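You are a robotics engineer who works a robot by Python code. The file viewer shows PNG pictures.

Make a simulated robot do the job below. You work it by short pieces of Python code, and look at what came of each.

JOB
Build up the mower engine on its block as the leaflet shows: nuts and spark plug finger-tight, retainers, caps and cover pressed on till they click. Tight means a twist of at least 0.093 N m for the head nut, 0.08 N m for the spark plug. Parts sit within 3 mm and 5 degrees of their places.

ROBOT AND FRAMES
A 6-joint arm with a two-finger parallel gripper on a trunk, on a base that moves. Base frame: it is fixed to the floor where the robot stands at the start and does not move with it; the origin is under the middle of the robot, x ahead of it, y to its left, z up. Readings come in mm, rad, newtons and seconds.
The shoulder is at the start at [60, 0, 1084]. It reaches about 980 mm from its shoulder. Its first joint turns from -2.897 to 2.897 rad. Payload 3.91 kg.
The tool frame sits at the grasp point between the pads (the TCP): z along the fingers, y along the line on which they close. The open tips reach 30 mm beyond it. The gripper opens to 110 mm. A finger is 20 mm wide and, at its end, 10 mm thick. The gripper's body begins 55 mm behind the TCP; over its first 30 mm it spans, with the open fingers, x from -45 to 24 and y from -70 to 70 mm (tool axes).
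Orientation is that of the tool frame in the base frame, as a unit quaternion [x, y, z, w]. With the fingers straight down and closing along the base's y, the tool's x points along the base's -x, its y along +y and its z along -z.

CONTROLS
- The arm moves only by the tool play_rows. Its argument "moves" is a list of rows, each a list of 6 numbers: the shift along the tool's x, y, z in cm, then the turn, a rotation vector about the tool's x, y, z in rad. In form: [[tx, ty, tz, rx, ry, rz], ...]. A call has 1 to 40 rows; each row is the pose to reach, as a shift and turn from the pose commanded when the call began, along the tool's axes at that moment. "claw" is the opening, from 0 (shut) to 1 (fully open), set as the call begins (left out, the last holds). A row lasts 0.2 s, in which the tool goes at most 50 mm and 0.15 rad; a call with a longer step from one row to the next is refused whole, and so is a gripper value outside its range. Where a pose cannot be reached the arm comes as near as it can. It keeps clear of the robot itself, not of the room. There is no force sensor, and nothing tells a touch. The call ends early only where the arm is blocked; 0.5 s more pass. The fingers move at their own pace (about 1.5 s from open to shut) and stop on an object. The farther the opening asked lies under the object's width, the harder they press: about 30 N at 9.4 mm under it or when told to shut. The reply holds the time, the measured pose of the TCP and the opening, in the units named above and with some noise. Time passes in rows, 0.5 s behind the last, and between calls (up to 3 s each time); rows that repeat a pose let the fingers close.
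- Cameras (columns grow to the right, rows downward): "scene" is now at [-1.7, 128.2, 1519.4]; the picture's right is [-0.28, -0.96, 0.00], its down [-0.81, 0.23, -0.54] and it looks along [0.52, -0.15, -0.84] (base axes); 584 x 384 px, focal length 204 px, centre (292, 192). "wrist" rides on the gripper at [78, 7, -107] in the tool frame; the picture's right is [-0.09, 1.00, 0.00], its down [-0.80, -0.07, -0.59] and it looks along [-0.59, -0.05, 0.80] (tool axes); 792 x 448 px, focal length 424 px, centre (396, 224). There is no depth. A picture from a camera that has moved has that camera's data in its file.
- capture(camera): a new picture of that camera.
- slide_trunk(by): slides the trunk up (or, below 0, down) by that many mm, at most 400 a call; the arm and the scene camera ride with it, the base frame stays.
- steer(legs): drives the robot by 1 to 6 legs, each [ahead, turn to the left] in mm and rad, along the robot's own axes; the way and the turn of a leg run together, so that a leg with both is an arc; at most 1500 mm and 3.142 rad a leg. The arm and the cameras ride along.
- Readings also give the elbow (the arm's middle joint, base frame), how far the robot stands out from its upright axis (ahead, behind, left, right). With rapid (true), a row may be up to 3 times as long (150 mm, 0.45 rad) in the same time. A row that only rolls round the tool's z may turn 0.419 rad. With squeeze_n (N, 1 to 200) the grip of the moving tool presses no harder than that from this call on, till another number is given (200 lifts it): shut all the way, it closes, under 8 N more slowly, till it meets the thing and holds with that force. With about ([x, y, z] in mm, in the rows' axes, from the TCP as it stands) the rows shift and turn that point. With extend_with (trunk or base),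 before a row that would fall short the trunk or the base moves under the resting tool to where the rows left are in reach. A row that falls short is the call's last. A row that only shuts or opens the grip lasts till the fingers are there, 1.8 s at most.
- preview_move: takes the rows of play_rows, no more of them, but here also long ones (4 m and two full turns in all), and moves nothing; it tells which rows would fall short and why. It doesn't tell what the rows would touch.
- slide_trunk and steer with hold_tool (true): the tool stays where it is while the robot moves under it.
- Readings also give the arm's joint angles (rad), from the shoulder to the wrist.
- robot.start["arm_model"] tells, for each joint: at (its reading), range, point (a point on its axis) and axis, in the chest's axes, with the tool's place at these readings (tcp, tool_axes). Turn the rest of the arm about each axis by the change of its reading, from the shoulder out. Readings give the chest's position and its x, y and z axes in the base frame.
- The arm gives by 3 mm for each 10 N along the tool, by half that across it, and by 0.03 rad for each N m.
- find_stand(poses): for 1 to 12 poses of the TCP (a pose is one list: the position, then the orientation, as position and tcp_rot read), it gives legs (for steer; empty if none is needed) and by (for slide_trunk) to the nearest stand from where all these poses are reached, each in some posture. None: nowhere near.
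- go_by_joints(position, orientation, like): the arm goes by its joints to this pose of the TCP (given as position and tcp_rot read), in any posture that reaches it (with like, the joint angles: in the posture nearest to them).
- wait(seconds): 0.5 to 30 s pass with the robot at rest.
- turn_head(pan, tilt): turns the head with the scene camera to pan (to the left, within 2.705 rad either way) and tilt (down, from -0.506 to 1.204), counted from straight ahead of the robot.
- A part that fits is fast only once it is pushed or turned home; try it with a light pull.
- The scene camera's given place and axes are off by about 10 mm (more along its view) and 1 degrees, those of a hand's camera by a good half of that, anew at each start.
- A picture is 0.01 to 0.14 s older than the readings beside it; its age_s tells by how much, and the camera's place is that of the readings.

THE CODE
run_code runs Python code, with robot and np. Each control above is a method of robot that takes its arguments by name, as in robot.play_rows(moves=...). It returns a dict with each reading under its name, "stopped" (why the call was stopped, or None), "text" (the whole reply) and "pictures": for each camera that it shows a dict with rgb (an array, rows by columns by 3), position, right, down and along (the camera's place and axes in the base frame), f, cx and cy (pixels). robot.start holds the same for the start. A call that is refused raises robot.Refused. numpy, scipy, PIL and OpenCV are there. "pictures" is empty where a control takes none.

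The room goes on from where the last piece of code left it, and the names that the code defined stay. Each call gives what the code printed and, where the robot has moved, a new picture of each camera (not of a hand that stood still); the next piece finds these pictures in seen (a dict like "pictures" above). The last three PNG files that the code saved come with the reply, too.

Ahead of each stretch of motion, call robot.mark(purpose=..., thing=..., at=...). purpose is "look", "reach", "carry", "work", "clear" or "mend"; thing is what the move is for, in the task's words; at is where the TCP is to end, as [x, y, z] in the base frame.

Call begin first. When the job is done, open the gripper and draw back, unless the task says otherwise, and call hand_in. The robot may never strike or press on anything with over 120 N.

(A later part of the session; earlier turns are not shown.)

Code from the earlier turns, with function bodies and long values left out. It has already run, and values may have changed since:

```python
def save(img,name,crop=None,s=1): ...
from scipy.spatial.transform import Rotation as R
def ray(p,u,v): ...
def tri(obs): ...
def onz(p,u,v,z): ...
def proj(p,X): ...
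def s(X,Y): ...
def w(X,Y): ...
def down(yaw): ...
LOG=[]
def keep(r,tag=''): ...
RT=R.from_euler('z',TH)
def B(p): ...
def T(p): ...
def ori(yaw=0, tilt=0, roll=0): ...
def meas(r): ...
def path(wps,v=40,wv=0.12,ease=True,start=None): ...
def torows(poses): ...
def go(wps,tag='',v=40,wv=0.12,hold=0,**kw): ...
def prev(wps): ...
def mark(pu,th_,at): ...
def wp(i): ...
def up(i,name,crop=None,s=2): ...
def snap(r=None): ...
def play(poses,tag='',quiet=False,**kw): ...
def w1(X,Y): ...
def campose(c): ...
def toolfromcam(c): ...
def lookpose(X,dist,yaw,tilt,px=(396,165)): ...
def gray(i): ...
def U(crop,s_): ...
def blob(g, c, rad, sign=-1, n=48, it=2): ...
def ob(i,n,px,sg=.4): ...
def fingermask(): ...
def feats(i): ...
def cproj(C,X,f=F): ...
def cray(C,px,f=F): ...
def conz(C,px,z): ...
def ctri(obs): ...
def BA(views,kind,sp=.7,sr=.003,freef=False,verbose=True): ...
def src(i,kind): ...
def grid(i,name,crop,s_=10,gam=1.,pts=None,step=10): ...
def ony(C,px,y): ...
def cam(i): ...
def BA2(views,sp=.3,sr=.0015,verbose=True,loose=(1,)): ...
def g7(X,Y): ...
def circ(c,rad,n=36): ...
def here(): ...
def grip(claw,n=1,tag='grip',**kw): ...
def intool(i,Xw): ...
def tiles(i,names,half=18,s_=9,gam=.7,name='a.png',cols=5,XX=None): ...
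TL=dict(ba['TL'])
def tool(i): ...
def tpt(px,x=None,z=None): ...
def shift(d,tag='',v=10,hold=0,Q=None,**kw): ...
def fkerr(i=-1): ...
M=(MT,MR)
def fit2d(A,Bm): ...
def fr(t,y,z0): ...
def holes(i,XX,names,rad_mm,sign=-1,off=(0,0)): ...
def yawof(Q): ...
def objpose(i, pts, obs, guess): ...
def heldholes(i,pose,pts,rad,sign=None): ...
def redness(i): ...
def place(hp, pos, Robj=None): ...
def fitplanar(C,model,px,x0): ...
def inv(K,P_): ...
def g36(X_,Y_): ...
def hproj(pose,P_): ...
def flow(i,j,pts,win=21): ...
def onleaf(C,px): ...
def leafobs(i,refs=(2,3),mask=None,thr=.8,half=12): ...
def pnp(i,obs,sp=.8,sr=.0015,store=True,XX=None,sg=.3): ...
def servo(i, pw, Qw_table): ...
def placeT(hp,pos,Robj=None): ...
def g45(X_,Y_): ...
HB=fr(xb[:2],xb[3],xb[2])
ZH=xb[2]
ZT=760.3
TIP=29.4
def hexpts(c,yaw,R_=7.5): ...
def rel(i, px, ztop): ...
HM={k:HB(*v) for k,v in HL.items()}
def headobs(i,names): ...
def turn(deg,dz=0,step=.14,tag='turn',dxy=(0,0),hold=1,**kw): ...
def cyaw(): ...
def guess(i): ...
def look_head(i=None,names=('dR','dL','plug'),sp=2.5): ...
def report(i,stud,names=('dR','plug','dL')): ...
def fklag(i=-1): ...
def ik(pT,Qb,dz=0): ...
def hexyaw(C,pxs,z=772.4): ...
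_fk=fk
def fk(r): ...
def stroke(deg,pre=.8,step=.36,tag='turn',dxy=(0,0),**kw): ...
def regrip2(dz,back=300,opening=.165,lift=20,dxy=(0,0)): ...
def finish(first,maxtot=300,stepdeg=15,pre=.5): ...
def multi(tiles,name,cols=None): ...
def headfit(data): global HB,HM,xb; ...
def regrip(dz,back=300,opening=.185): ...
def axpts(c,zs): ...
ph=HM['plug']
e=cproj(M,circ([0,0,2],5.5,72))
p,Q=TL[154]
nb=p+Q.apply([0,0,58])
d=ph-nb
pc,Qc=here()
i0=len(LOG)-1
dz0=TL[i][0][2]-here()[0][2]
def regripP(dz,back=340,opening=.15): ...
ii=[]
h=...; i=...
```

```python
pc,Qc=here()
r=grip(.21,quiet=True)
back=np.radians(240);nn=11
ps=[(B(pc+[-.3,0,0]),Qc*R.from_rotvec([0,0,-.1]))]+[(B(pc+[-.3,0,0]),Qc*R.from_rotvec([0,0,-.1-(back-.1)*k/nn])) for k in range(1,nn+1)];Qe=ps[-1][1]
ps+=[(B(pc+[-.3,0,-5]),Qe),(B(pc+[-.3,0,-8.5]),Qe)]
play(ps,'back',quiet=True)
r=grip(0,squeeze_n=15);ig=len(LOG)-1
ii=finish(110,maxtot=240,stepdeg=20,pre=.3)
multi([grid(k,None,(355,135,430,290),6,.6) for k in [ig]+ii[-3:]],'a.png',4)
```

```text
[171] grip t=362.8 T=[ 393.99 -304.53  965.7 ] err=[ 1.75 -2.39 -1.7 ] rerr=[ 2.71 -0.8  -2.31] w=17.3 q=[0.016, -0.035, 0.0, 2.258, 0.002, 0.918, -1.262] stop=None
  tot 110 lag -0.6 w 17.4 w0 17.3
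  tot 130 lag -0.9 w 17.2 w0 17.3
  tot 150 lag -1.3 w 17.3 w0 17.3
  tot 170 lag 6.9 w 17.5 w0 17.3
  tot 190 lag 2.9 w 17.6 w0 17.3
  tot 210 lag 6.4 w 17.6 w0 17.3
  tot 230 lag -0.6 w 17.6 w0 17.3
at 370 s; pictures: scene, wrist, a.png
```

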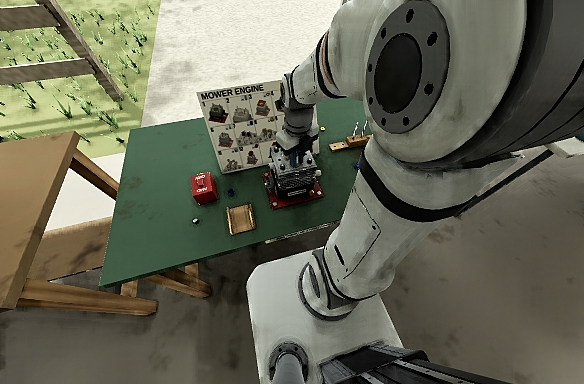

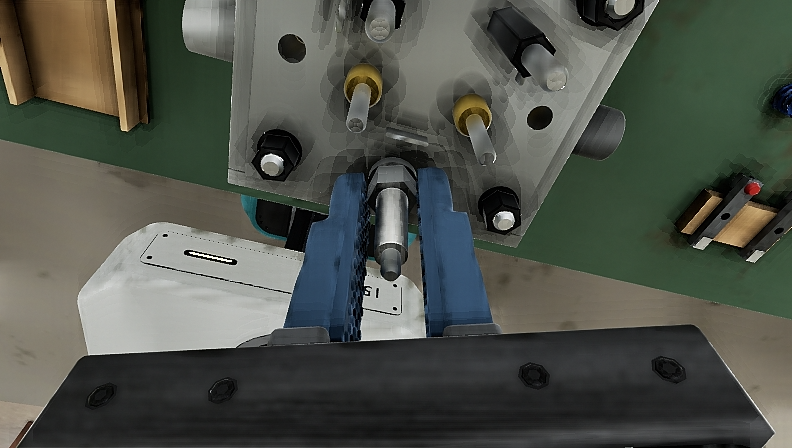

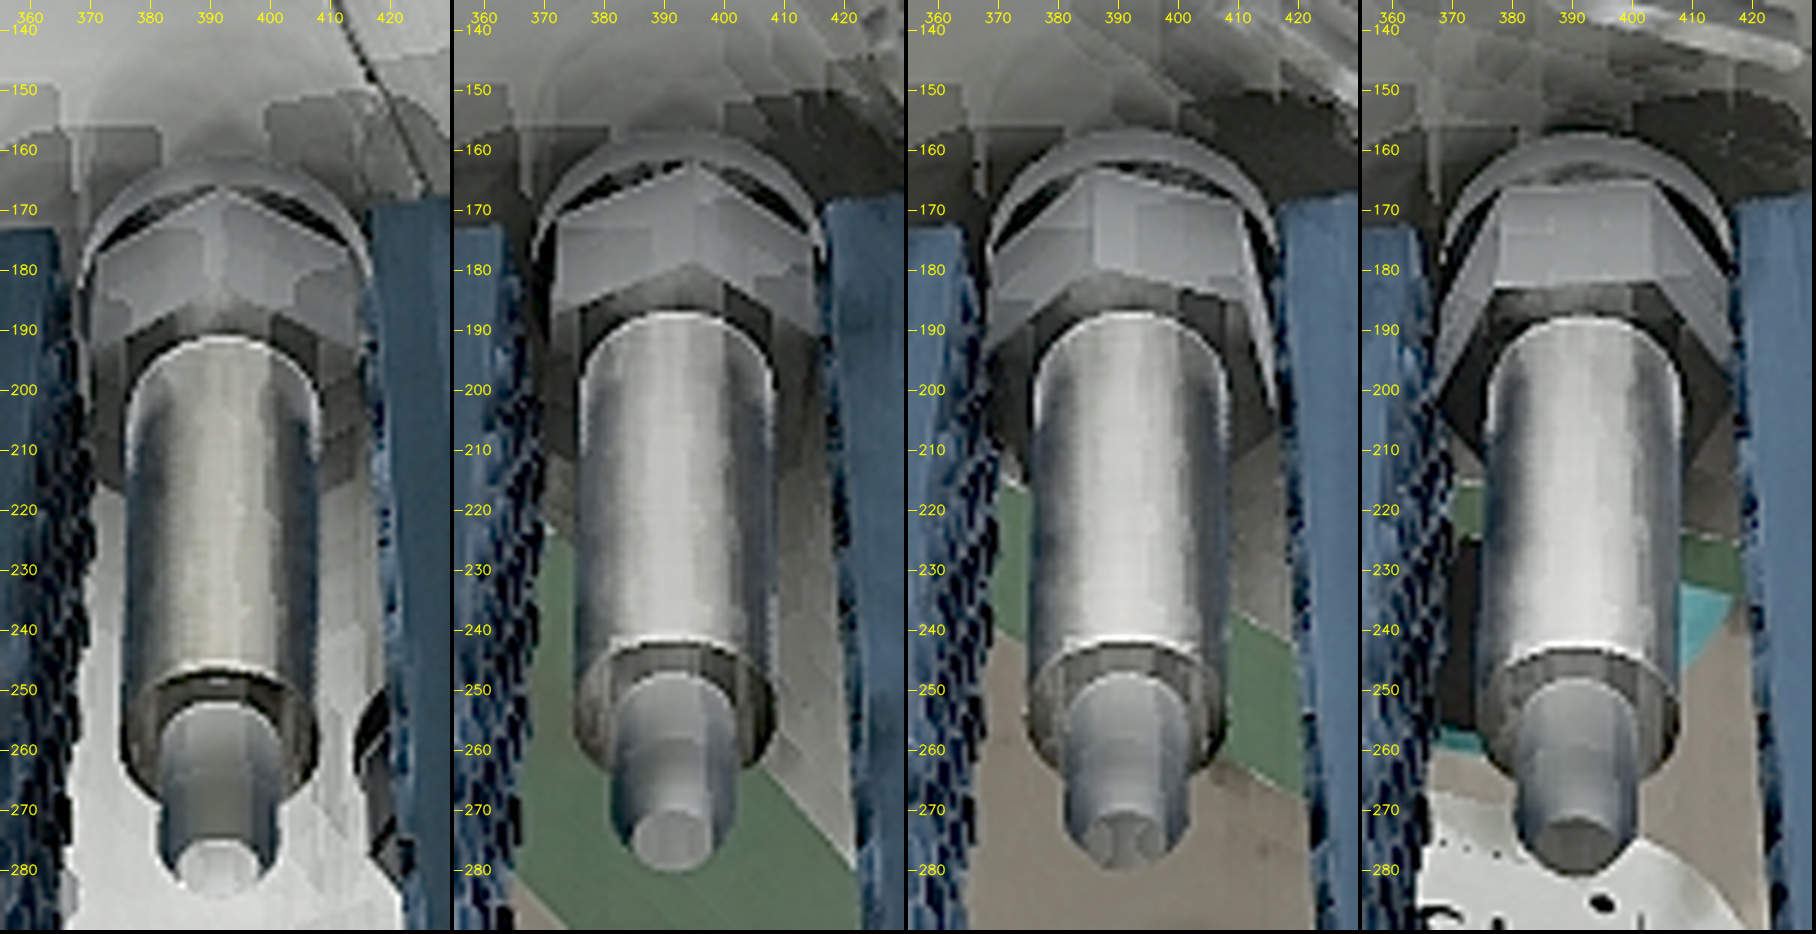

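```python
r=grip(0,n=2,squeeze_n=24,quiet=True)
r=turn(10,0,step=.06,hold=1);print(fklag())
i=len(LOG)-1
def plughex(k,col):
    # world angle of the hex vertex seen at this column on the hex's top edge
    y=tpt((col,180),x=9.0)[1];c=tpt((392.3,180),x=9.0)[1]
    return (yawof(RT.inv()*LOG[k][1]['cmd'][1])-np.degrees(np.arcsin((y-c)/9.2)))%60
multi([grid(k,None,(362,150,422,205),8,.6) for k in ii[:4]+ii[-2:]+[i-1,i]],'a.png',4)
print([round(yawof(RT.inv()*LOG[k][1]['cmd'][1])) for k in ii[:4]+ii[-2:]+[i-1,i]])
```

```text
[180] turn t=371.8 T=[ 393.11 -302.59  967.4 ] err=[ 0.86 -0.44  0.3 ] rerr=[0.1  4.   5.53] w=17.3 q=[0.014, -0.033, 0.0, 2.257, 0.0, 0.922, 2.927] stop=None
2.7832015011268387
[-40, -60, -80, -100, -140, -160, -160, -170]
at 372 s; pictures: scene, wrist, a.png
```

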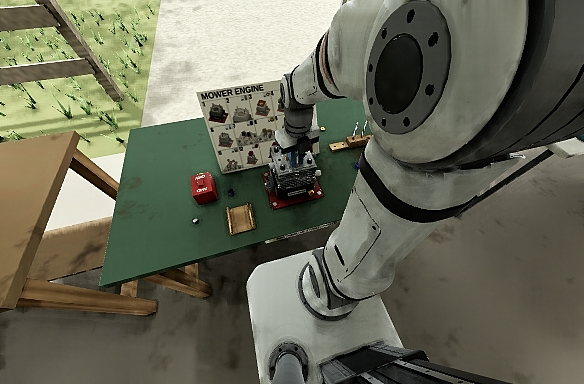

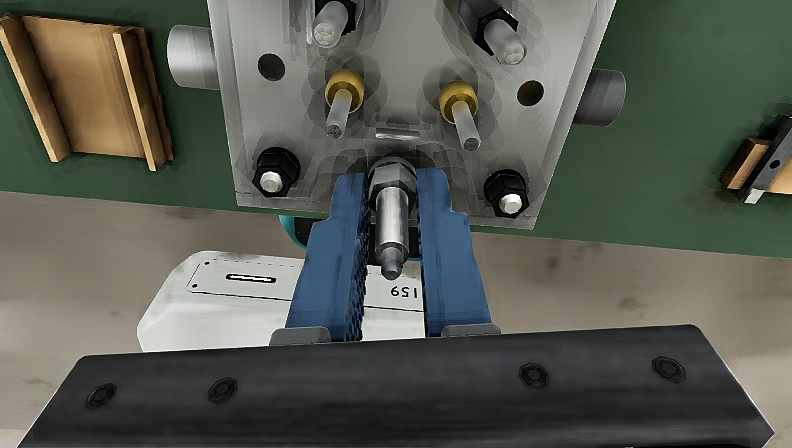

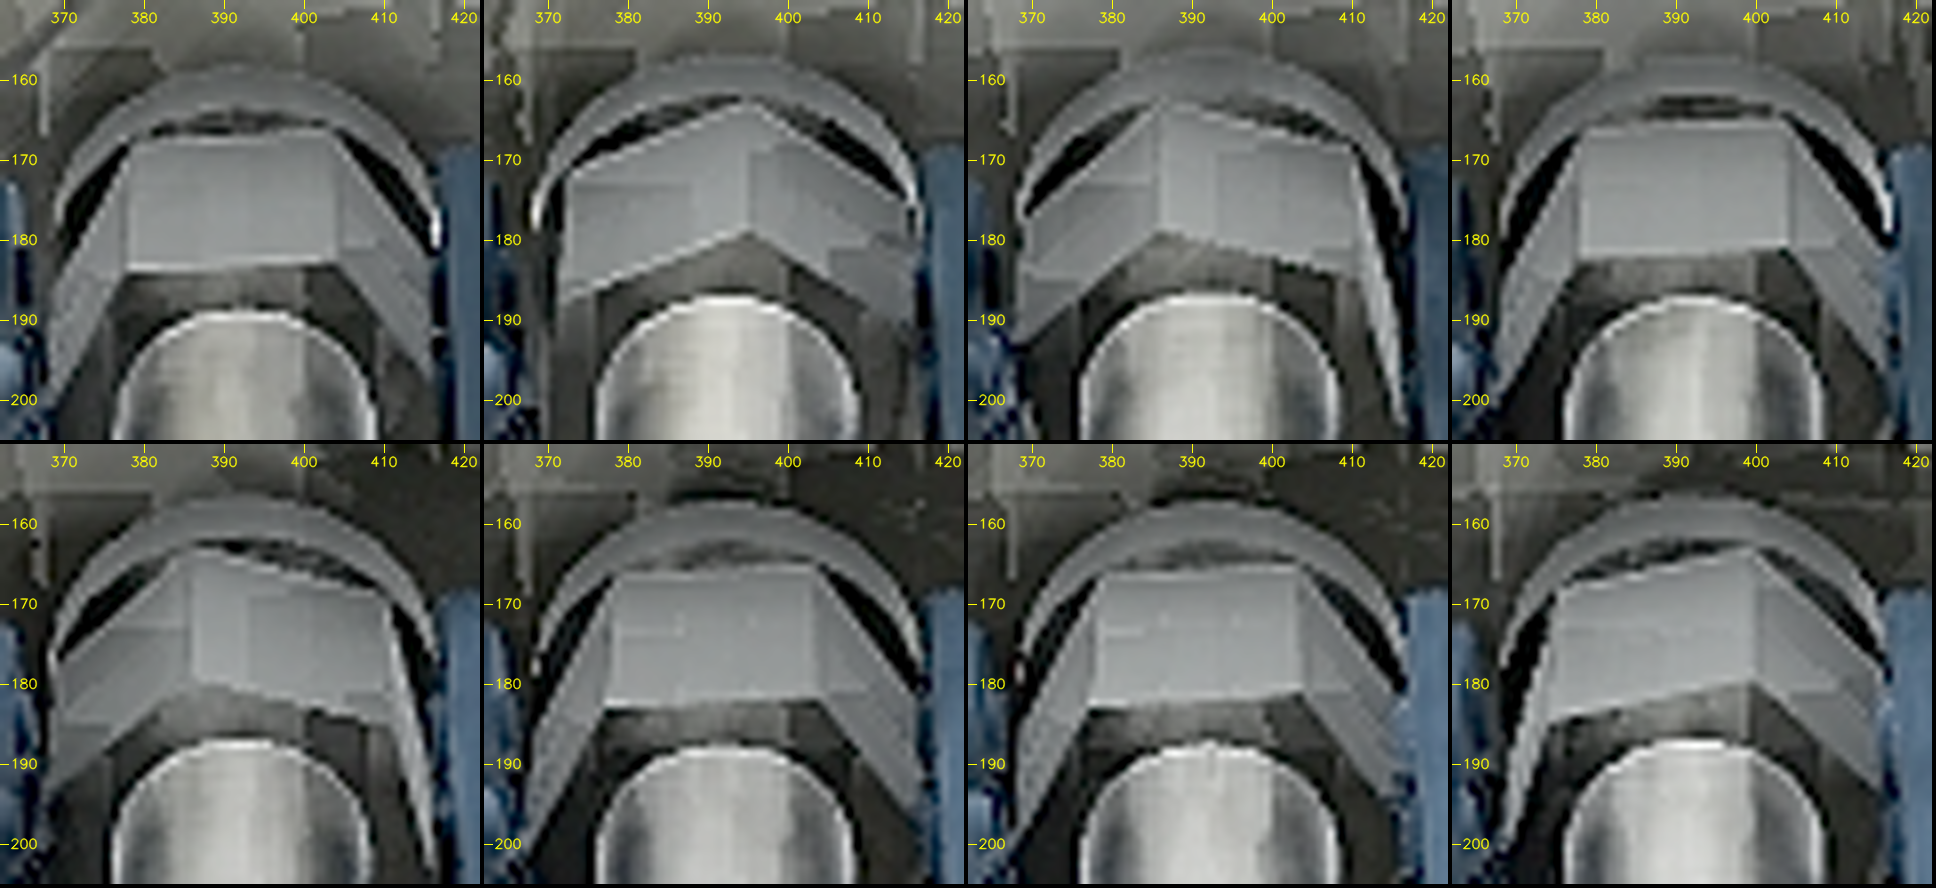

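```python
sL=np.array([455,-62,784.]);sR=np.array([447,-594,784.])
ts=[]
for k,c in [(26,(575,110)),(28,(600,132)),(80,(146,122)),(45,(683,55)),(126,(592,284)),(45,(86,88)),(143,(742,90)),(52,(88,157))]:
    ts.append(grid(k,None,(c[0]-42,c[1]-42,c[0]+42,c[1]+42),5.8,.6))
multi(ts,'a.png',4)
```

```text
at 372 s; pictures: a.png
```

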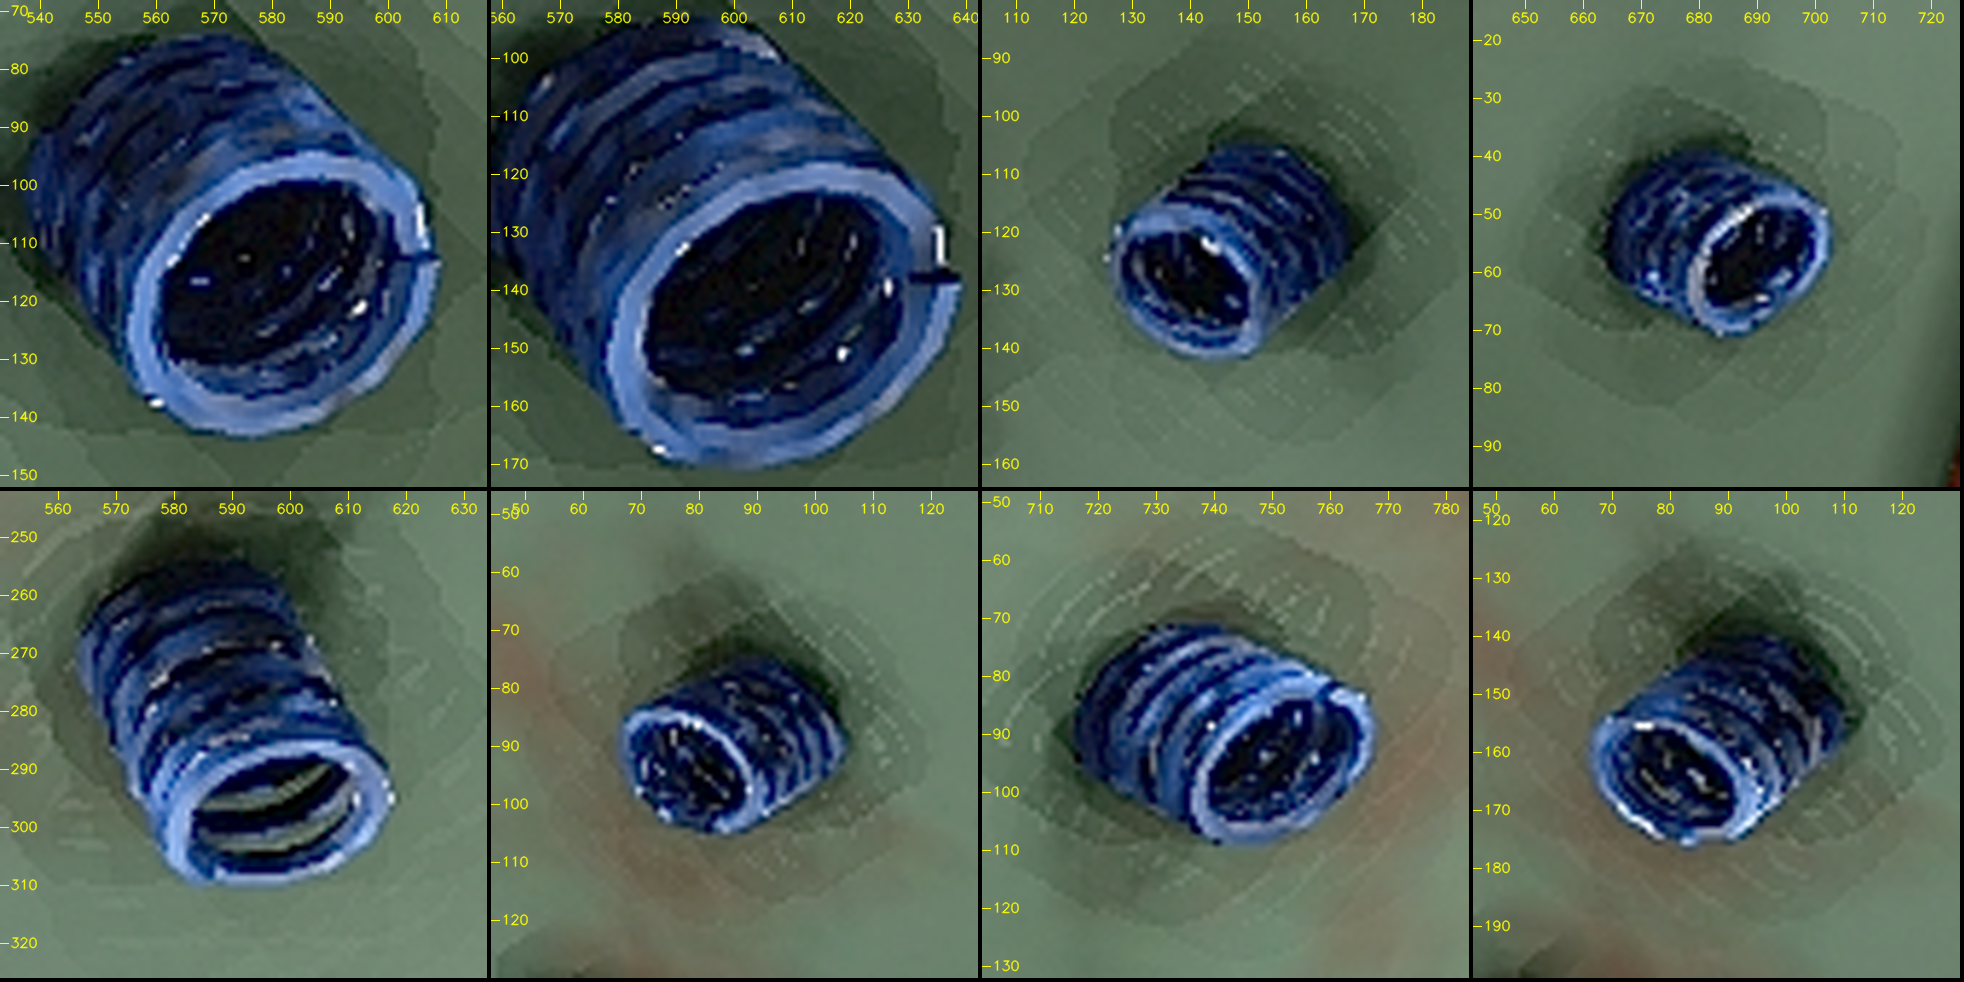

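```python
sL,e=ctri([(cam(26),np.array((581.8,118.6))),(cam(28),np.array((608,143.8))),(cam(80),np.array((139.8,128.3))),(cam(45),np.array((690.3,58.6)))]);print(sL,e)
sR,e=ctri([(cam(126),np.array((597.4,297.4))),(cam(45),np.array((78.8,94))),(cam(143),np.array((751.6,94.6))),(cam(52),np.array((80.7,164.7)))]);print(sR,e)
print(np.linalg.norm(conz(cam(28),np.array([(577.8,153),(639,137),(600,170.3),(615,117.6),(583.5,152),(633,136)]),sL[2])-sL,axis=1))
pc,Qc=here()
mark('clear','spark plug',pc+[0,0,70])
r=grip(.22,quiet=True)
zs=ZT+10+TIP
mark('reach','valve spring',(sR[0],sR[1],zs))
r=go([(pc+[0,0,55],Qc)],'up',v=30,quiet=True)
r=go([(pc+[3,-25,80],ori(-155)),((420,-480,1000),ori(-75)),((sR[0]-3,sR[1]+12,890),ori(-10)),((sR[0],sR[1],828),ori(0))],'sprR pre',v=45,wv=.148,claw=.3,hold=1,squeeze_n=12);i=len(LOG)-1;print(fkerr())
grid(i,'a.png',(350,115,435,215),9,.6,pts=[cproj(cam(i),circ(sR,9.5))]);
```

```text
[462.44 -70.69 784.13] [[-0.3, 1.4], [2.1, -2.1], [0.2, 0.4], [-0.3, -0.3]]
[ 443.53 -587.33  784.07] [[0.7, -1.4], [-0.2, 0.3], [0.0, 0.1], [0.3, 0.7]]
[10.36  9.02 10.65  8.32  8.57  7.1 ]
[183] sprR pre t=378.4 T=[ 444.11 -588.9   827.2 ] err=[ 0.58 -1.57 -0.8 ] rerr=[-1.99  0.23  3.7 ] w=33.2 q=[0.628, 0.513, 0.0, 1.946, -0.002, 0.682, -0.653] stop=None
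(array([-0.57, -0.71, -3.25]), array([-1.31,  0.37,  3.3 ]))
at 378 s; pictures: scene, wrist, a.png
```

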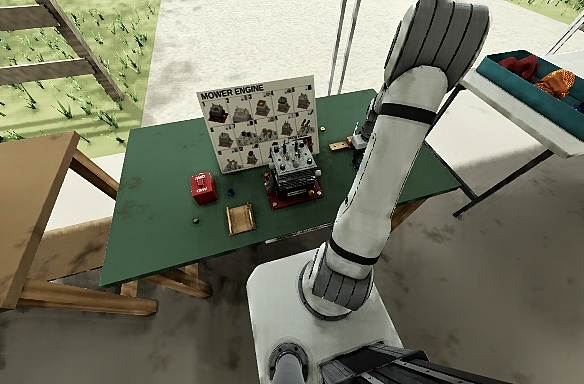

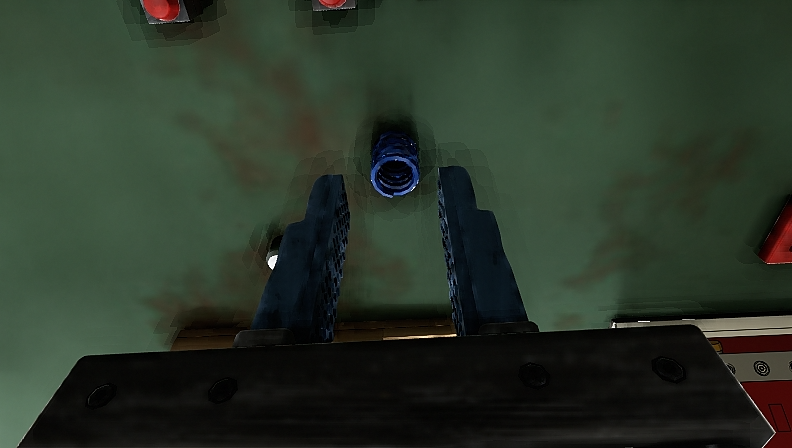

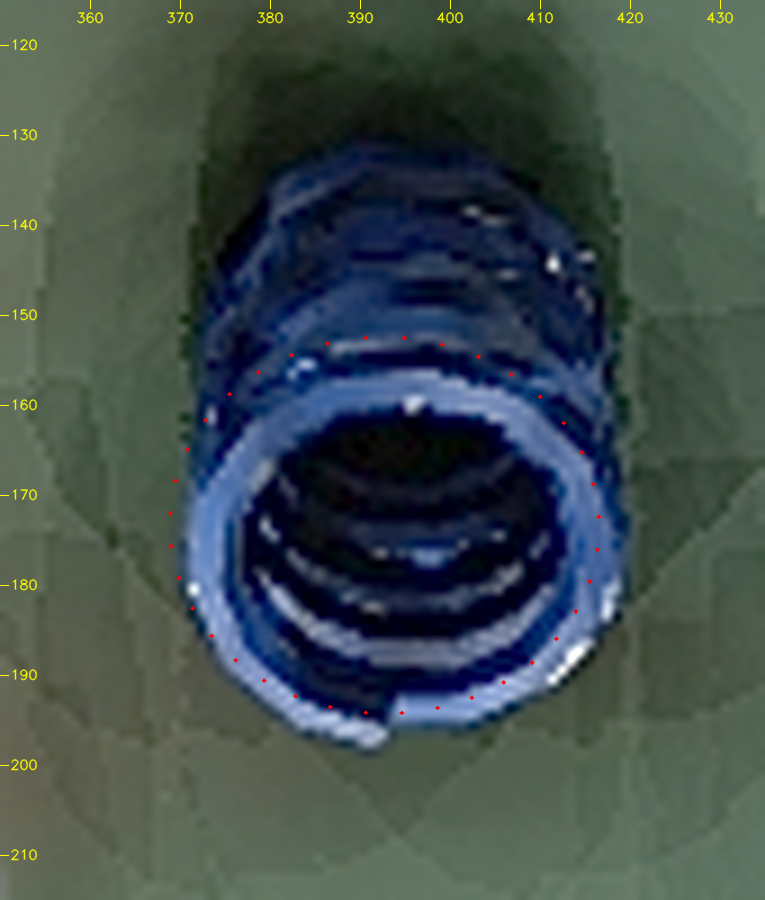

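```python
for k in (76,79,102,126,129,150,154,168,183): print(k,LOG[k][1]['chest position'],LOG[k][1]['trunk travel left (down, up)'],fkerr(k)[0],T(np.array(LOG[k][1]['position'])-LOG[k][1]['cmd'][0]),src(k,'cam')[0]-src(k,'cmd')[0])
lo=leafobs(183);print(len(lo))
for z in (783,784,785,786): print(z,rel(183,(395,176.3),z), np.linalg.norm(rel(183,np.array([(370.7,178),(419,176)]),z)-rel(183,(395,176.3),z),axis=1))
print(rel(183,(394.5,130.7),760.4))
```

```text
76 [57.6, -284.9, 965.3] [-389.0, 221.0] [ 0.23 -0.62 -0.92] [ 0.18 -0.49 -0.5 ] [-0.05 -0.76  0.45]
79 [57.4, -284.9, 965.2] [-389.0, 221.0] [-0.22  0.03 -1.69] [ 1.29 -2.25 -0.35] [-0.67 -1.02 -0.79]
102 [57.6, -284.8, 965.3] [-389.0, 221.0] [-0.63 -0.2  -1.73] [ 0.39 -0.08 -1.4 ] [ 0.14  0.58 -1.62]
126 [57.5, -284.9, 965.2] [-389.0, 221.0] [-0.03 -0.8  -1.38] [ 1.45 -0.47 -0.4 ] [ 0.14 -0.99 -1.51]
129 [57.5, -284.9, 965.2] [-389.0, 221.0] [-0.28 -1.17 -2.1 ] [ 0.75 -2.09 -0.55] [-2.18 -0.99 -0.65]
150 [57.8, -284.2, 964.3] [-389.0, 221.0] [ 0.94  0.05 -3.19] [ 2.28 -2.97 -0.9 ] [ 0.05 -2.33 -1.61]
154 [57.6, -284.1, 964.3] [-389.0, 221.0] [ 0.07  0.2  -2.77] [ 0.31 -0.49 -0.9 ] [-1.68 -0.5  -1.33]
168 [57.7, -283.9, 964.3] [-389.0, 221.0] [ 0.18  0.24 -3.03] [ 0.13 -0.95 -1.2 ] [-0.55 -1.31 -0.57]
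183 [57.8, -284.2, 964.3] [-389.0, 221.0] [-0.57 -0.71 -3.25] [ 0.58 -1.57 -0.8 ] [ 0.17 -0.61 -1.81]
0
783 [ 445.23 -586.56  783.  ] [9.85 9.67]
784 [ 444.66 -586.5   784.  ] [9.79 9.6 ]
785 [ 444.08 -586.45  785.  ] [9.72 9.54]
786 [ 443.51 -586.4   786.  ] [9.66 9.47]
[ 435.59 -586.11  760.4 ]
at 378 s; pictures: none, as the robot has not moved
```

```python
def fk(r):
    r=dict(r)
    if r.get('time_s',0)>149 and abs(r['chest position'][2]-964.8)<2.5: r['chest position']=[58.5,-283.9,965.4]
    return _fk(r)
n=np.array([444.8,-586.5])
r=go([((*n,812),ori(0)),((*n,zs),ori(0))],'sprR down',v=15)
r=grip(0);ig=len(LOG)-1
sm=HM['stemR'];print(sm)
mark('carry','valve spring',(sm[0],sm[1],ZH+39.4))
pre=np.array([sm[0],sm[1],sm[2]+5+39.4])
r=go([((*n,840),ori(0)),((438,-500,970),ori(0)),((sm[0],-390,1030),ori(0)),(pre+[0,-6,18],ori(0)),(pre,ori(0))],'sprR over',v=42,hold=1);i=len(LOG)-1;print(fkerr())
p,Q=look_head(i,names=('dL','dR'),sp=1.2)
multi([grid(k,None,(345,120,445,240),8,.6,pts=[cproj(M,circ([0,0,15.6],9.5)),cproj(M,circ([0,0,39.4],9.5))]) for k in (ig,i)],'a.png')
```

```text
[184] sprR down t=379.3 T=[ 446.85 -587.27  799.1 ] err=[ 2.05 -0.77 -0.6 ] rerr=[0.  0.  3.7] w=33.2 q=[0.625, 0.567, 0.0, 1.953, -0.002, 0.621, -0.648] stop=None
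[185] grip t=380.4 T=[ 446.97 -587.2   798.8 ] err=[ 2.17 -0.7  -0.9 ] rerr=[-1.99  0.23  3.7 ] w=19.5 q=[0.623, 0.567, 0.0, 1.953, -0.002, 0.621, -0.648] stop=None
[ 426.87 -320.68  963.1 ]
[186] sprR over t=383.2 T=[ 426.75 -321.33 1005.6 ] err=[-0.12 -0.65 -1.9 ] rerr=[-1.76  2.21  3.7 ] w=19.5 q=[0.058, 0.0, 0.0, 2.1, -0.002, 1.044, -0.082] stop=None
(array([-0.64,  0.32, -0.67]), array([-1.65,  2.56,  1.74]))
pnp[186] p=[ 426.75 -320.24 1006.64] d=[-0.12  0.44 -0.87  0.11  0.02 -0.18] n=2 med=0.03 res=[-0.  0.  0. -0.]
pnp[186] p=[ 426.77 -320.24 1006.61] d=[-0.11  0.44 -0.89  0.11  0.02 -0.17] n=2 med=0.03 res=[-0.  0.  0. -0.]
at 383 s; pictures: scene, wrist, a.png
```

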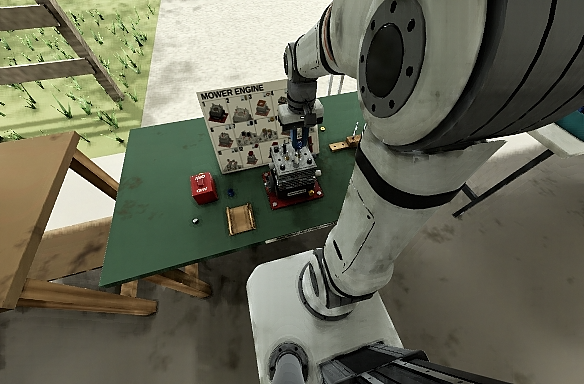

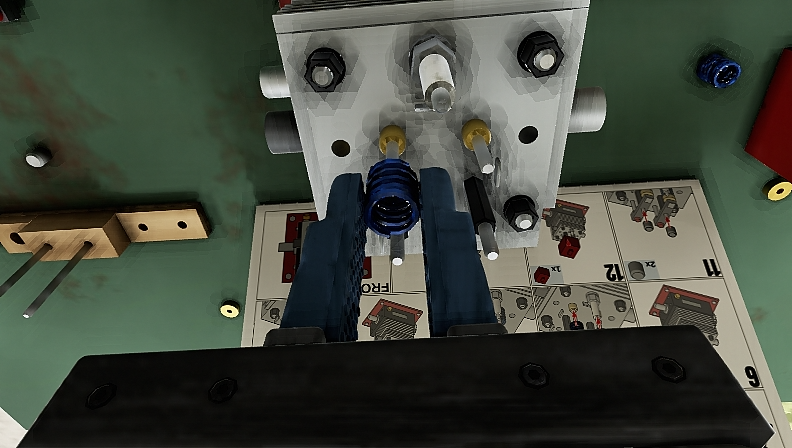

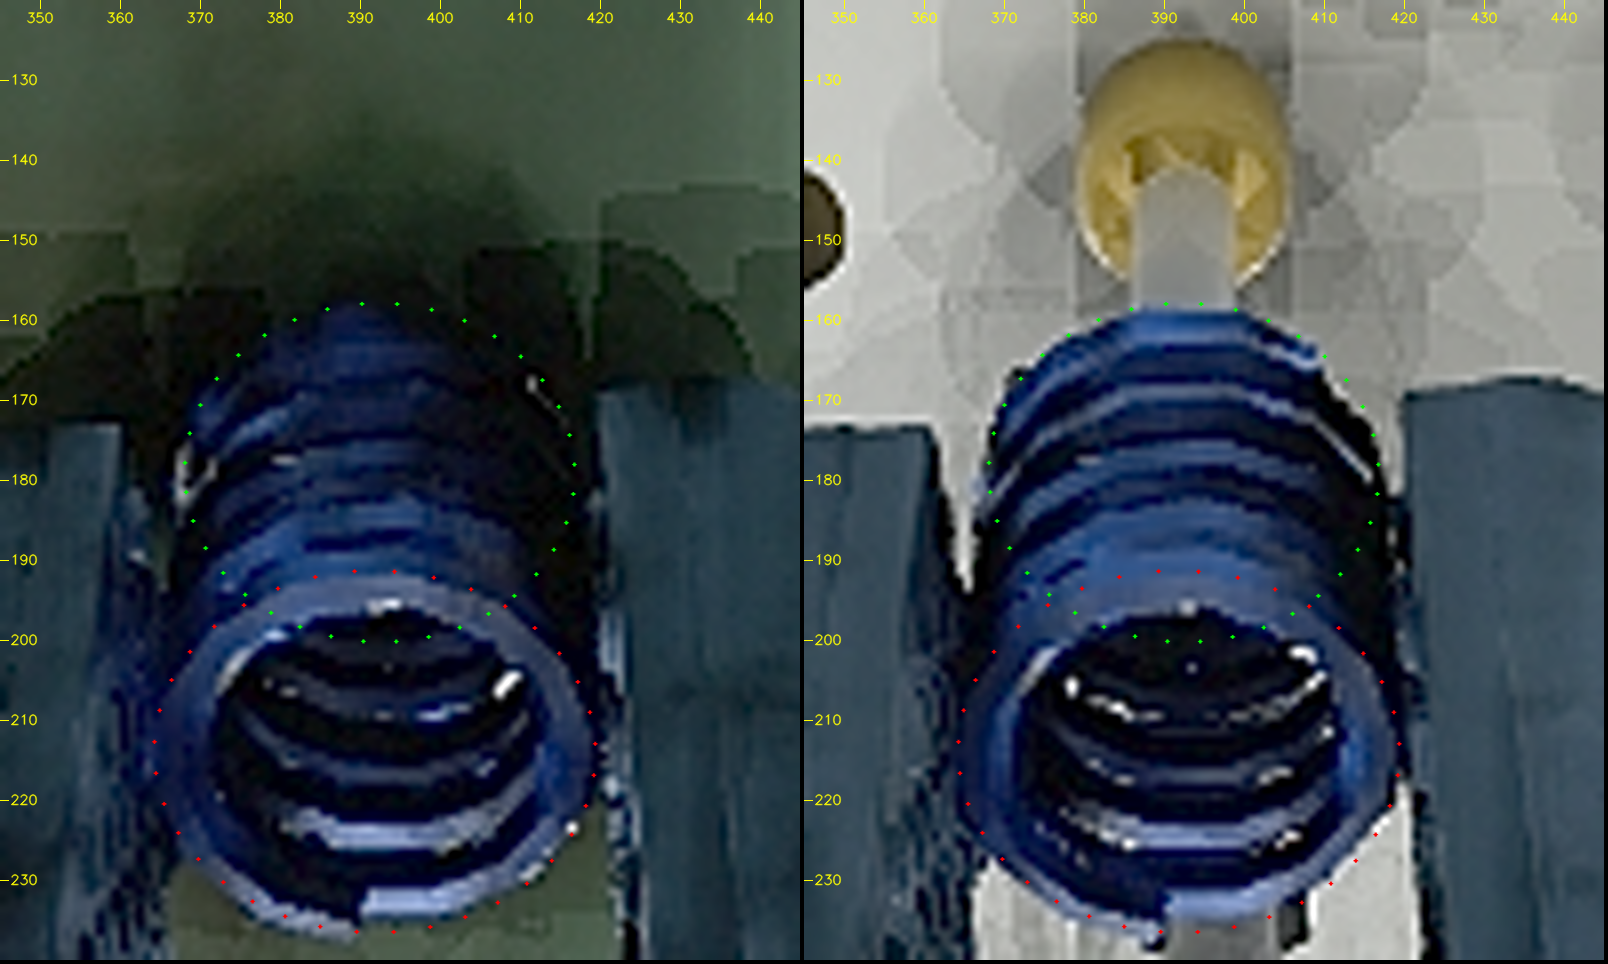

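```python
pc,Qc=here();p,Q=TL[186];d=np.array([sm[0],sm[1],ZH+39.0])-p;print(d)
r=go([(pc+[d[0],d[1],-10],Qc),(pc+d,Qc)],'sprR on',v=10,hold=1);i0=len(LOG)-1;print(fkerr())
report(i0,sm,names=('dL','dR'))
if fkerr()[0][2]<2:
    pc,Qc=here();mark('clear','valve spring',pc+[0,0,70])
    r=grip(.225,quiet=True);i1=len(LOG)-1
    r=go([(pc+[0,0,52],Qc)],'up',v=28,quiet=True);i2=len(LOG)-1
    mark('reach','valve spring',(sL[0],sL[1],zs))
    r=go([(pc+[0,15,68],Qc),((445,-170,1010),ori(0)),((sL[0]-2,sL[1]-10,900),ori(0)),((sL[0],sL[1],828),ori(0))],'sprL pre',v=42,claw=.3,hold=1);i=len(LOG)-1;print(fkerr())
    multi([grid(i1,None,(345,120,445,240),6,.6),grid(i2,None,(345,100,445,220),6,.6,pts=[cproj(cam(i2),circ(HB(-4,-19,24),9.5))]),grid(i,None,(345,100,445,220),6,.6,pts=[cproj(cam(i),circ(sL,9.5))])],'a.png')
```

```text
[  0.11  -0.44 -40.61]
[187] sprR on t=384.9 T=[ 427.33 -321.06  967.2 ] err=[0.35 0.07 0.3 ] rerr=[-1.99  0.23  3.7 ] w=19.5 q=[0.061, 0.051, 0.0, 2.162, -0.002, 0.93, -0.084] stop=None
(array([ 0.16, -0.43,  0.31]), array([-1.51,  1.55,  0.94]))
  [187] h=41.96 off=[-1.28 -1.11] dz=2.07 lag=-5.4 mrad w=19.5
[190] sprL pre t=388.9 T=[463.01 -71.38 826.9 ] err=[ 0.57 -0.69 -1.1 ] rerr=[-1.76  2.21  3.7 ] w=33.5 q=[-0.513, 0.466, 0.0, 2.033, -0.002, 0.644, 0.489] stop=None
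(array([-0.12, -0.23, -0.25]), array([-1.77,  0.8 ,  2.35]))
at 389 s; pictures: scene, wrist, a.png
```

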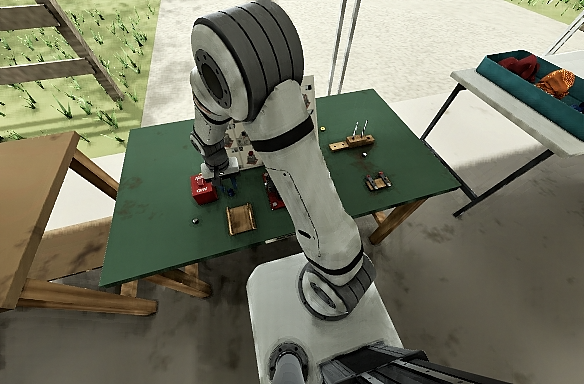

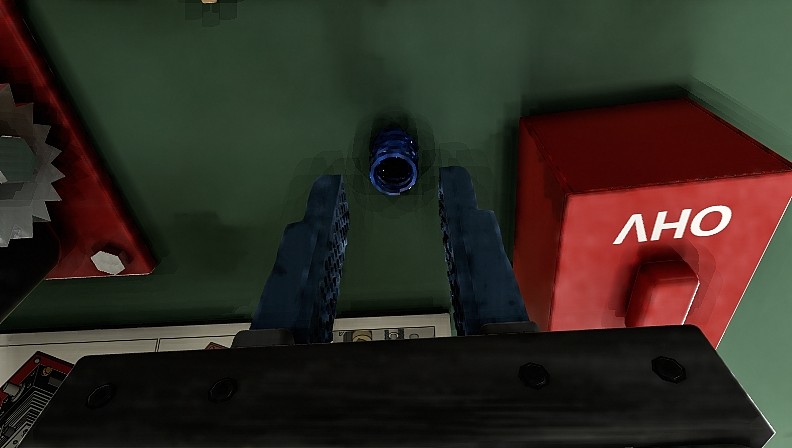

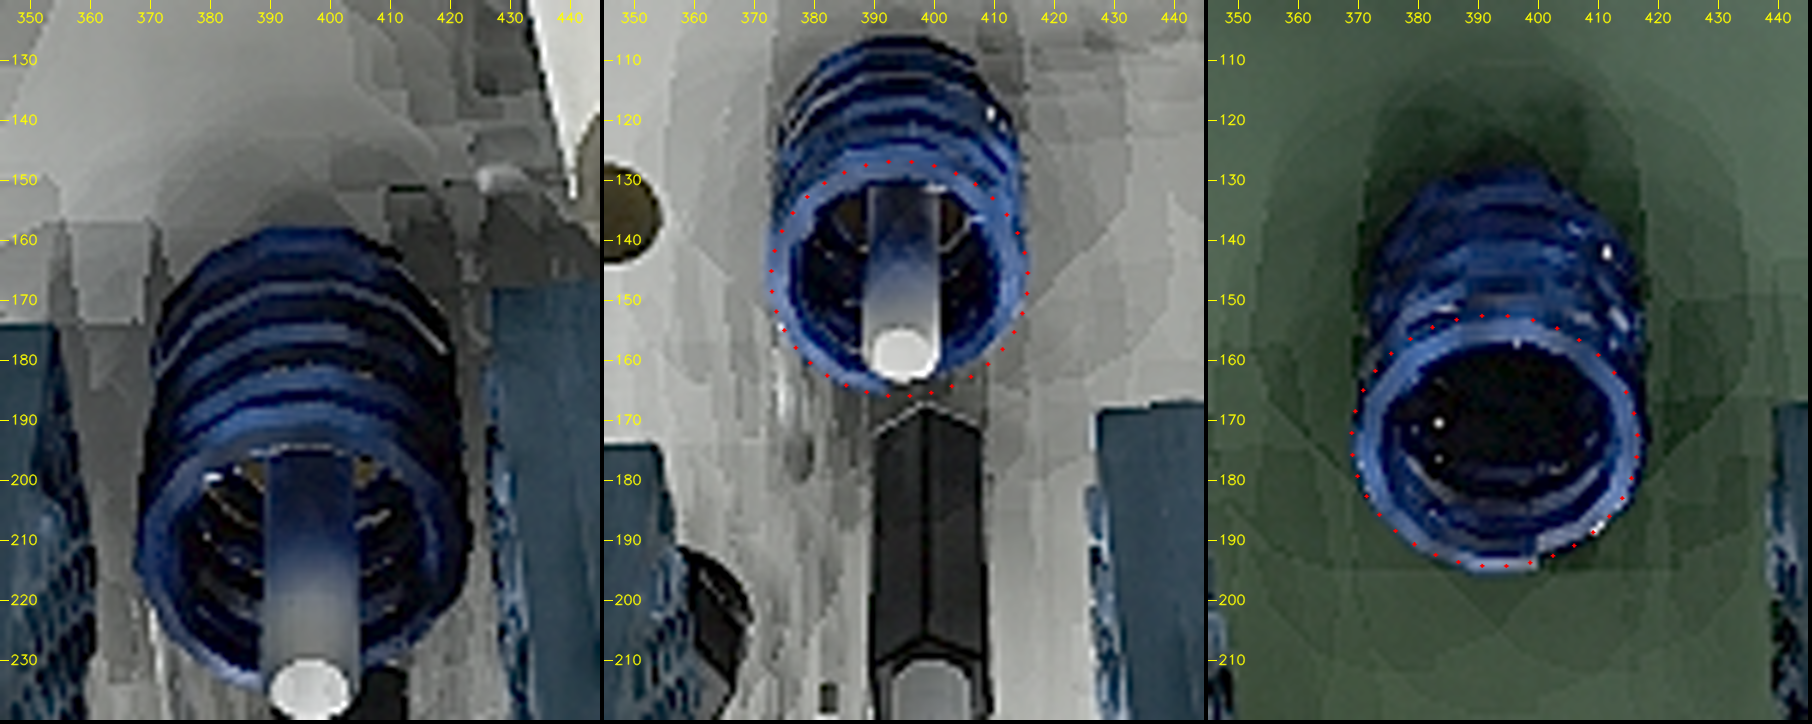

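```python
n=rel(190,(393.5,174),784.2)[:2];print(n)
r=go([((*n,812),ori(0)),((*n,zs),ori(0))],'sprL down',v=15)
r=grip(0);ig=len(LOG)-1
sm=HM['stemL'];print(sm)
mark('carry','valve spring',(sm[0],sm[1],ZH+39.4))
pre=np.array([sm[0],sm[1],sm[2]+5+39.4])
r=go([((*n,880),ori(0)),((450,-115,985),ori(0)),((sm[0],-220,1030),ori(0)),(pre+[0,6,18],ori(0)),(pre,ori(0))],'sprL over',v=42,hold=1);i=len(LOG)-1;print(fkerr())
p,Q=look_head(i,names=('dL','dR'),sp=1.2)
multi([grid(k,None,(345,120,445,240),8,.6,pts=[cproj(M,circ([0,0,15.6],9.5)),cproj(M,circ([0,0,39.4],9.5))]) for k in (ig,i)],'a.png')
```

```text
[462.34 -70.39]
[191] sprL down t=389.7 T=[463.75 -70.84 798.8 ] err=[ 1.41 -0.44 -0.9 ] rerr=[-1.76  2.21  3.7 ] w=33.5 q=[-0.513, 0.522, 0.0, 2.042, -0.002, 0.579, 0.489] stop=None
[192] grip t=391.1 T=[463.68 -70.72 799.  ] err=[ 1.34 -0.32 -0.7 ] rerr=[-1.76  2.21  3.7 ] w=18.4 q=[-0.513, 0.522, 0.0, 2.04, -0.002, 0.581, 0.489] stop=None
[ 426.95 -282.68  963.1 ]
[193] sprL over t=393.7 T=[ 427.45 -283.63 1007.  ] err=[ 0.5  -0.94 -0.5 ] rerr=[-1.76  2.21  5.69] w=18.4 q=[-0.042, -0.003, 0.0, 2.101, -0.002, 1.045, 0.017] stop=None
(array([-0.21, -0.17,  0.19]), array([-1.69,  1.22,  2.72]))
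pnp[193] p=[ 426.4  -282.97 1007.47] d=[-0.56 -0.28 -0.03 -0.02  0.07 -0.08] n=2 med=0.01 res=[ 0.  0. -0. -0.]
pnp[193] p=[ 426.39 -282.97 1007.48] d=[-0.56 -0.28 -0.03 -0.02  0.07 -0.07] n=2 med=0.01 res=[ 0.  0. -0. -0.]
at 394 s; pictures: scene, wrist, a.png
```

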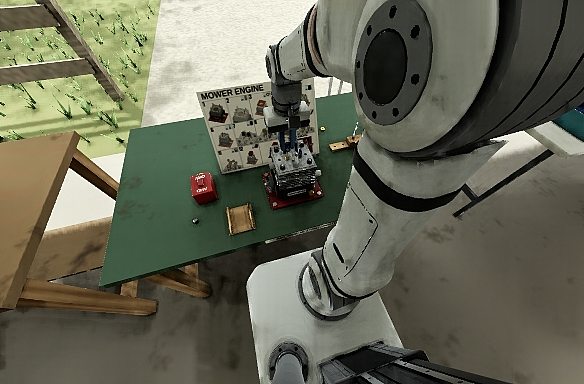

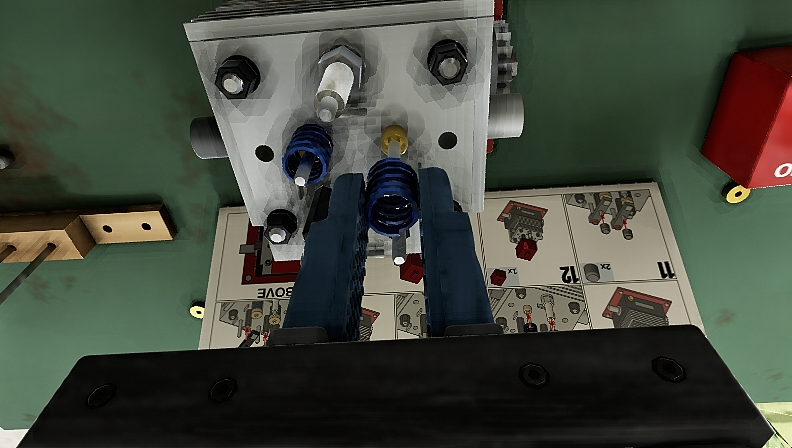

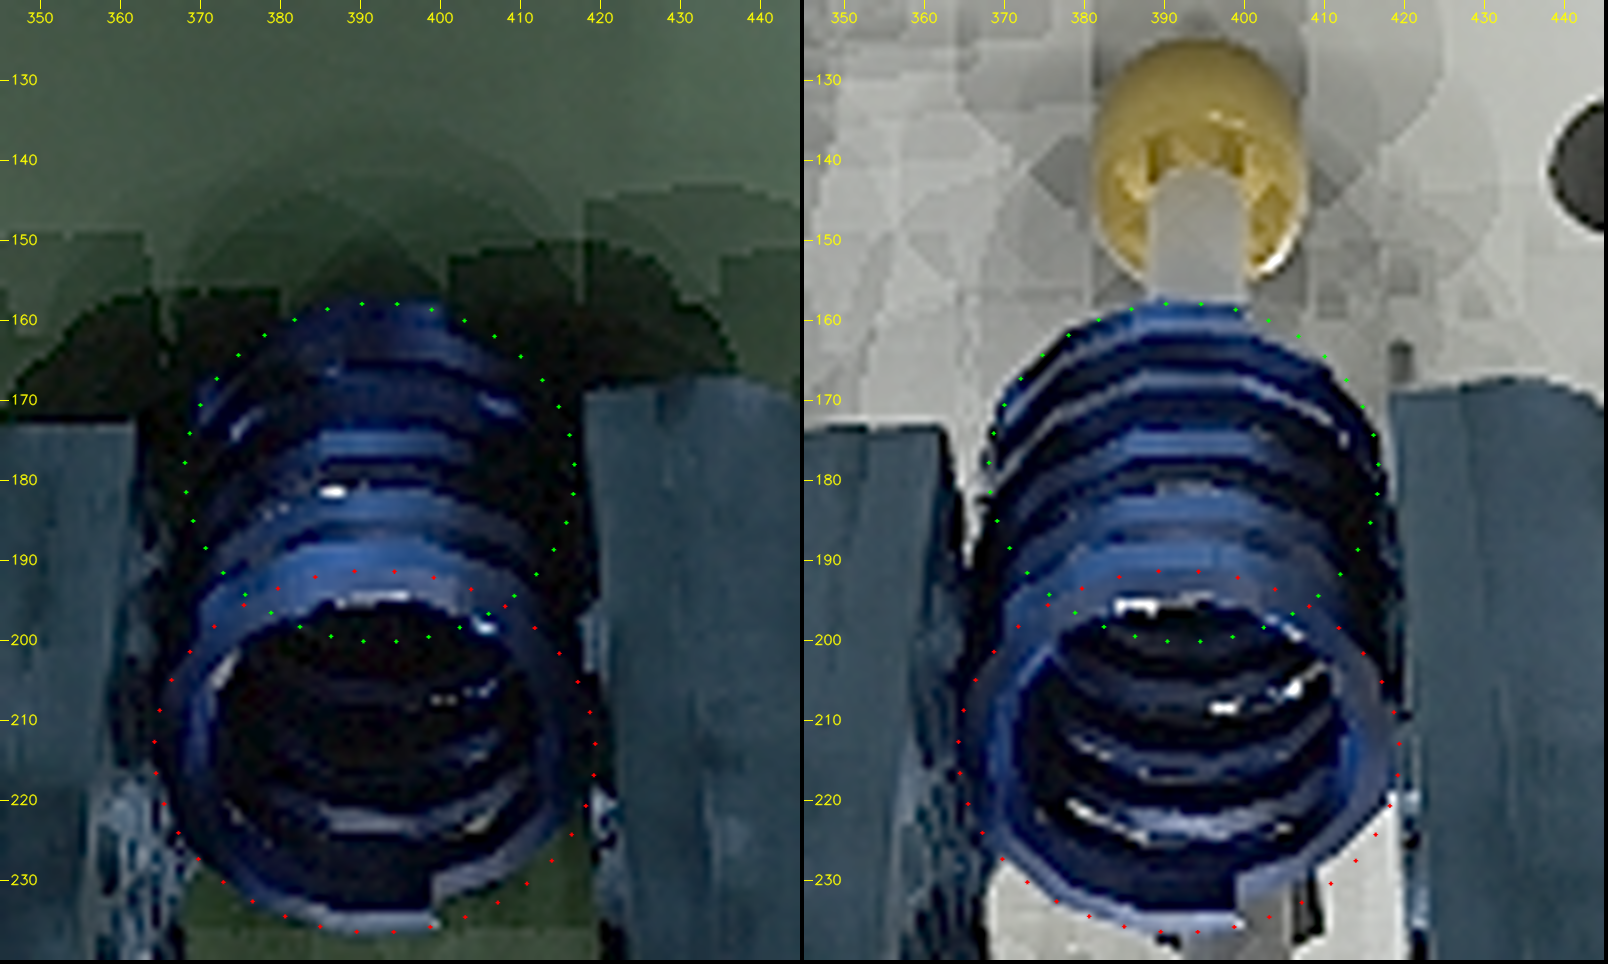

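```python
pc,Qc=here();p,Q=TL[193];d=np.array([sm[0]+.1,sm[1],ZH+39.2])-p;print(d)
r=go([(pc+[d[0],d[1],-10],Qc),(pc+d,Qc)],'sprL on',v=10,hold=1);i0=len(LOG)-1;print(fkerr())
if fkerr()[0][2]<2:
    pc,Qc=here();mark('clear','valve spring',pc+[0,0,70])
    r=grip(.22,quiet=True);i1=len(LOG)-1
    r=go([(pc+[0,0,62],Qc)],'up',v=28,quiet=True);i2=len(LOG)-1
    p,Q=look_head(i2,names=('dL','dR'),sp=1.2)
    grid(i2,'a.png',(260,20,500,240),6,.6,pts=[cproj(cam(i2),circ(HB(-4,19,24),9.5)),cproj(cam(i2),circ(HB(-4,-19,24),9.5))])
ts=[]
for k,c in [(22,(770,243)),(41,(770,156)),(45,(747,168)),(193,(738,194)),(7,(381,297)),(17,(210,292))]:
    ts.append(grid(k,None,(c[0]-22,c[1]-24,c[0]+22,c[1]+22),10,.7))
multi(ts,'b.png',3)
```

```text
[  0.66   0.28 -41.27]
[194] sprL on t=395.3 T=[ 428.95 -282.94  965.9 ] err=[ 1.33 -0.54 -0.33] rerr=[-1.76  2.21  3.7 ] w=18.4 q=[-0.044, 0.051, 0.0, 2.164, -0.002, 0.927, 0.019] stop=None
(array([0.63, 0.36, 0.34]), array([-1.62,  0.38,  2.92]))
pnp[196] p=[ 427.37 -283.04 1028.42] d=[-0.25 -0.64  0.19 -0.26  0.04  0.32] n=2 med=0.04 res=[-0.  -0.1 -0.   0.1]
pnp[196] p=[ 427.37 -283.04 1028.42] d=[-0.25 -0.64  0.19 -0.25  0.04  0.3 ] n=2 med=0.03 res=[-0.  -0.1 -0.   0.1]
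at 397 s; pictures: scene, wrist, a.png, b.png
```

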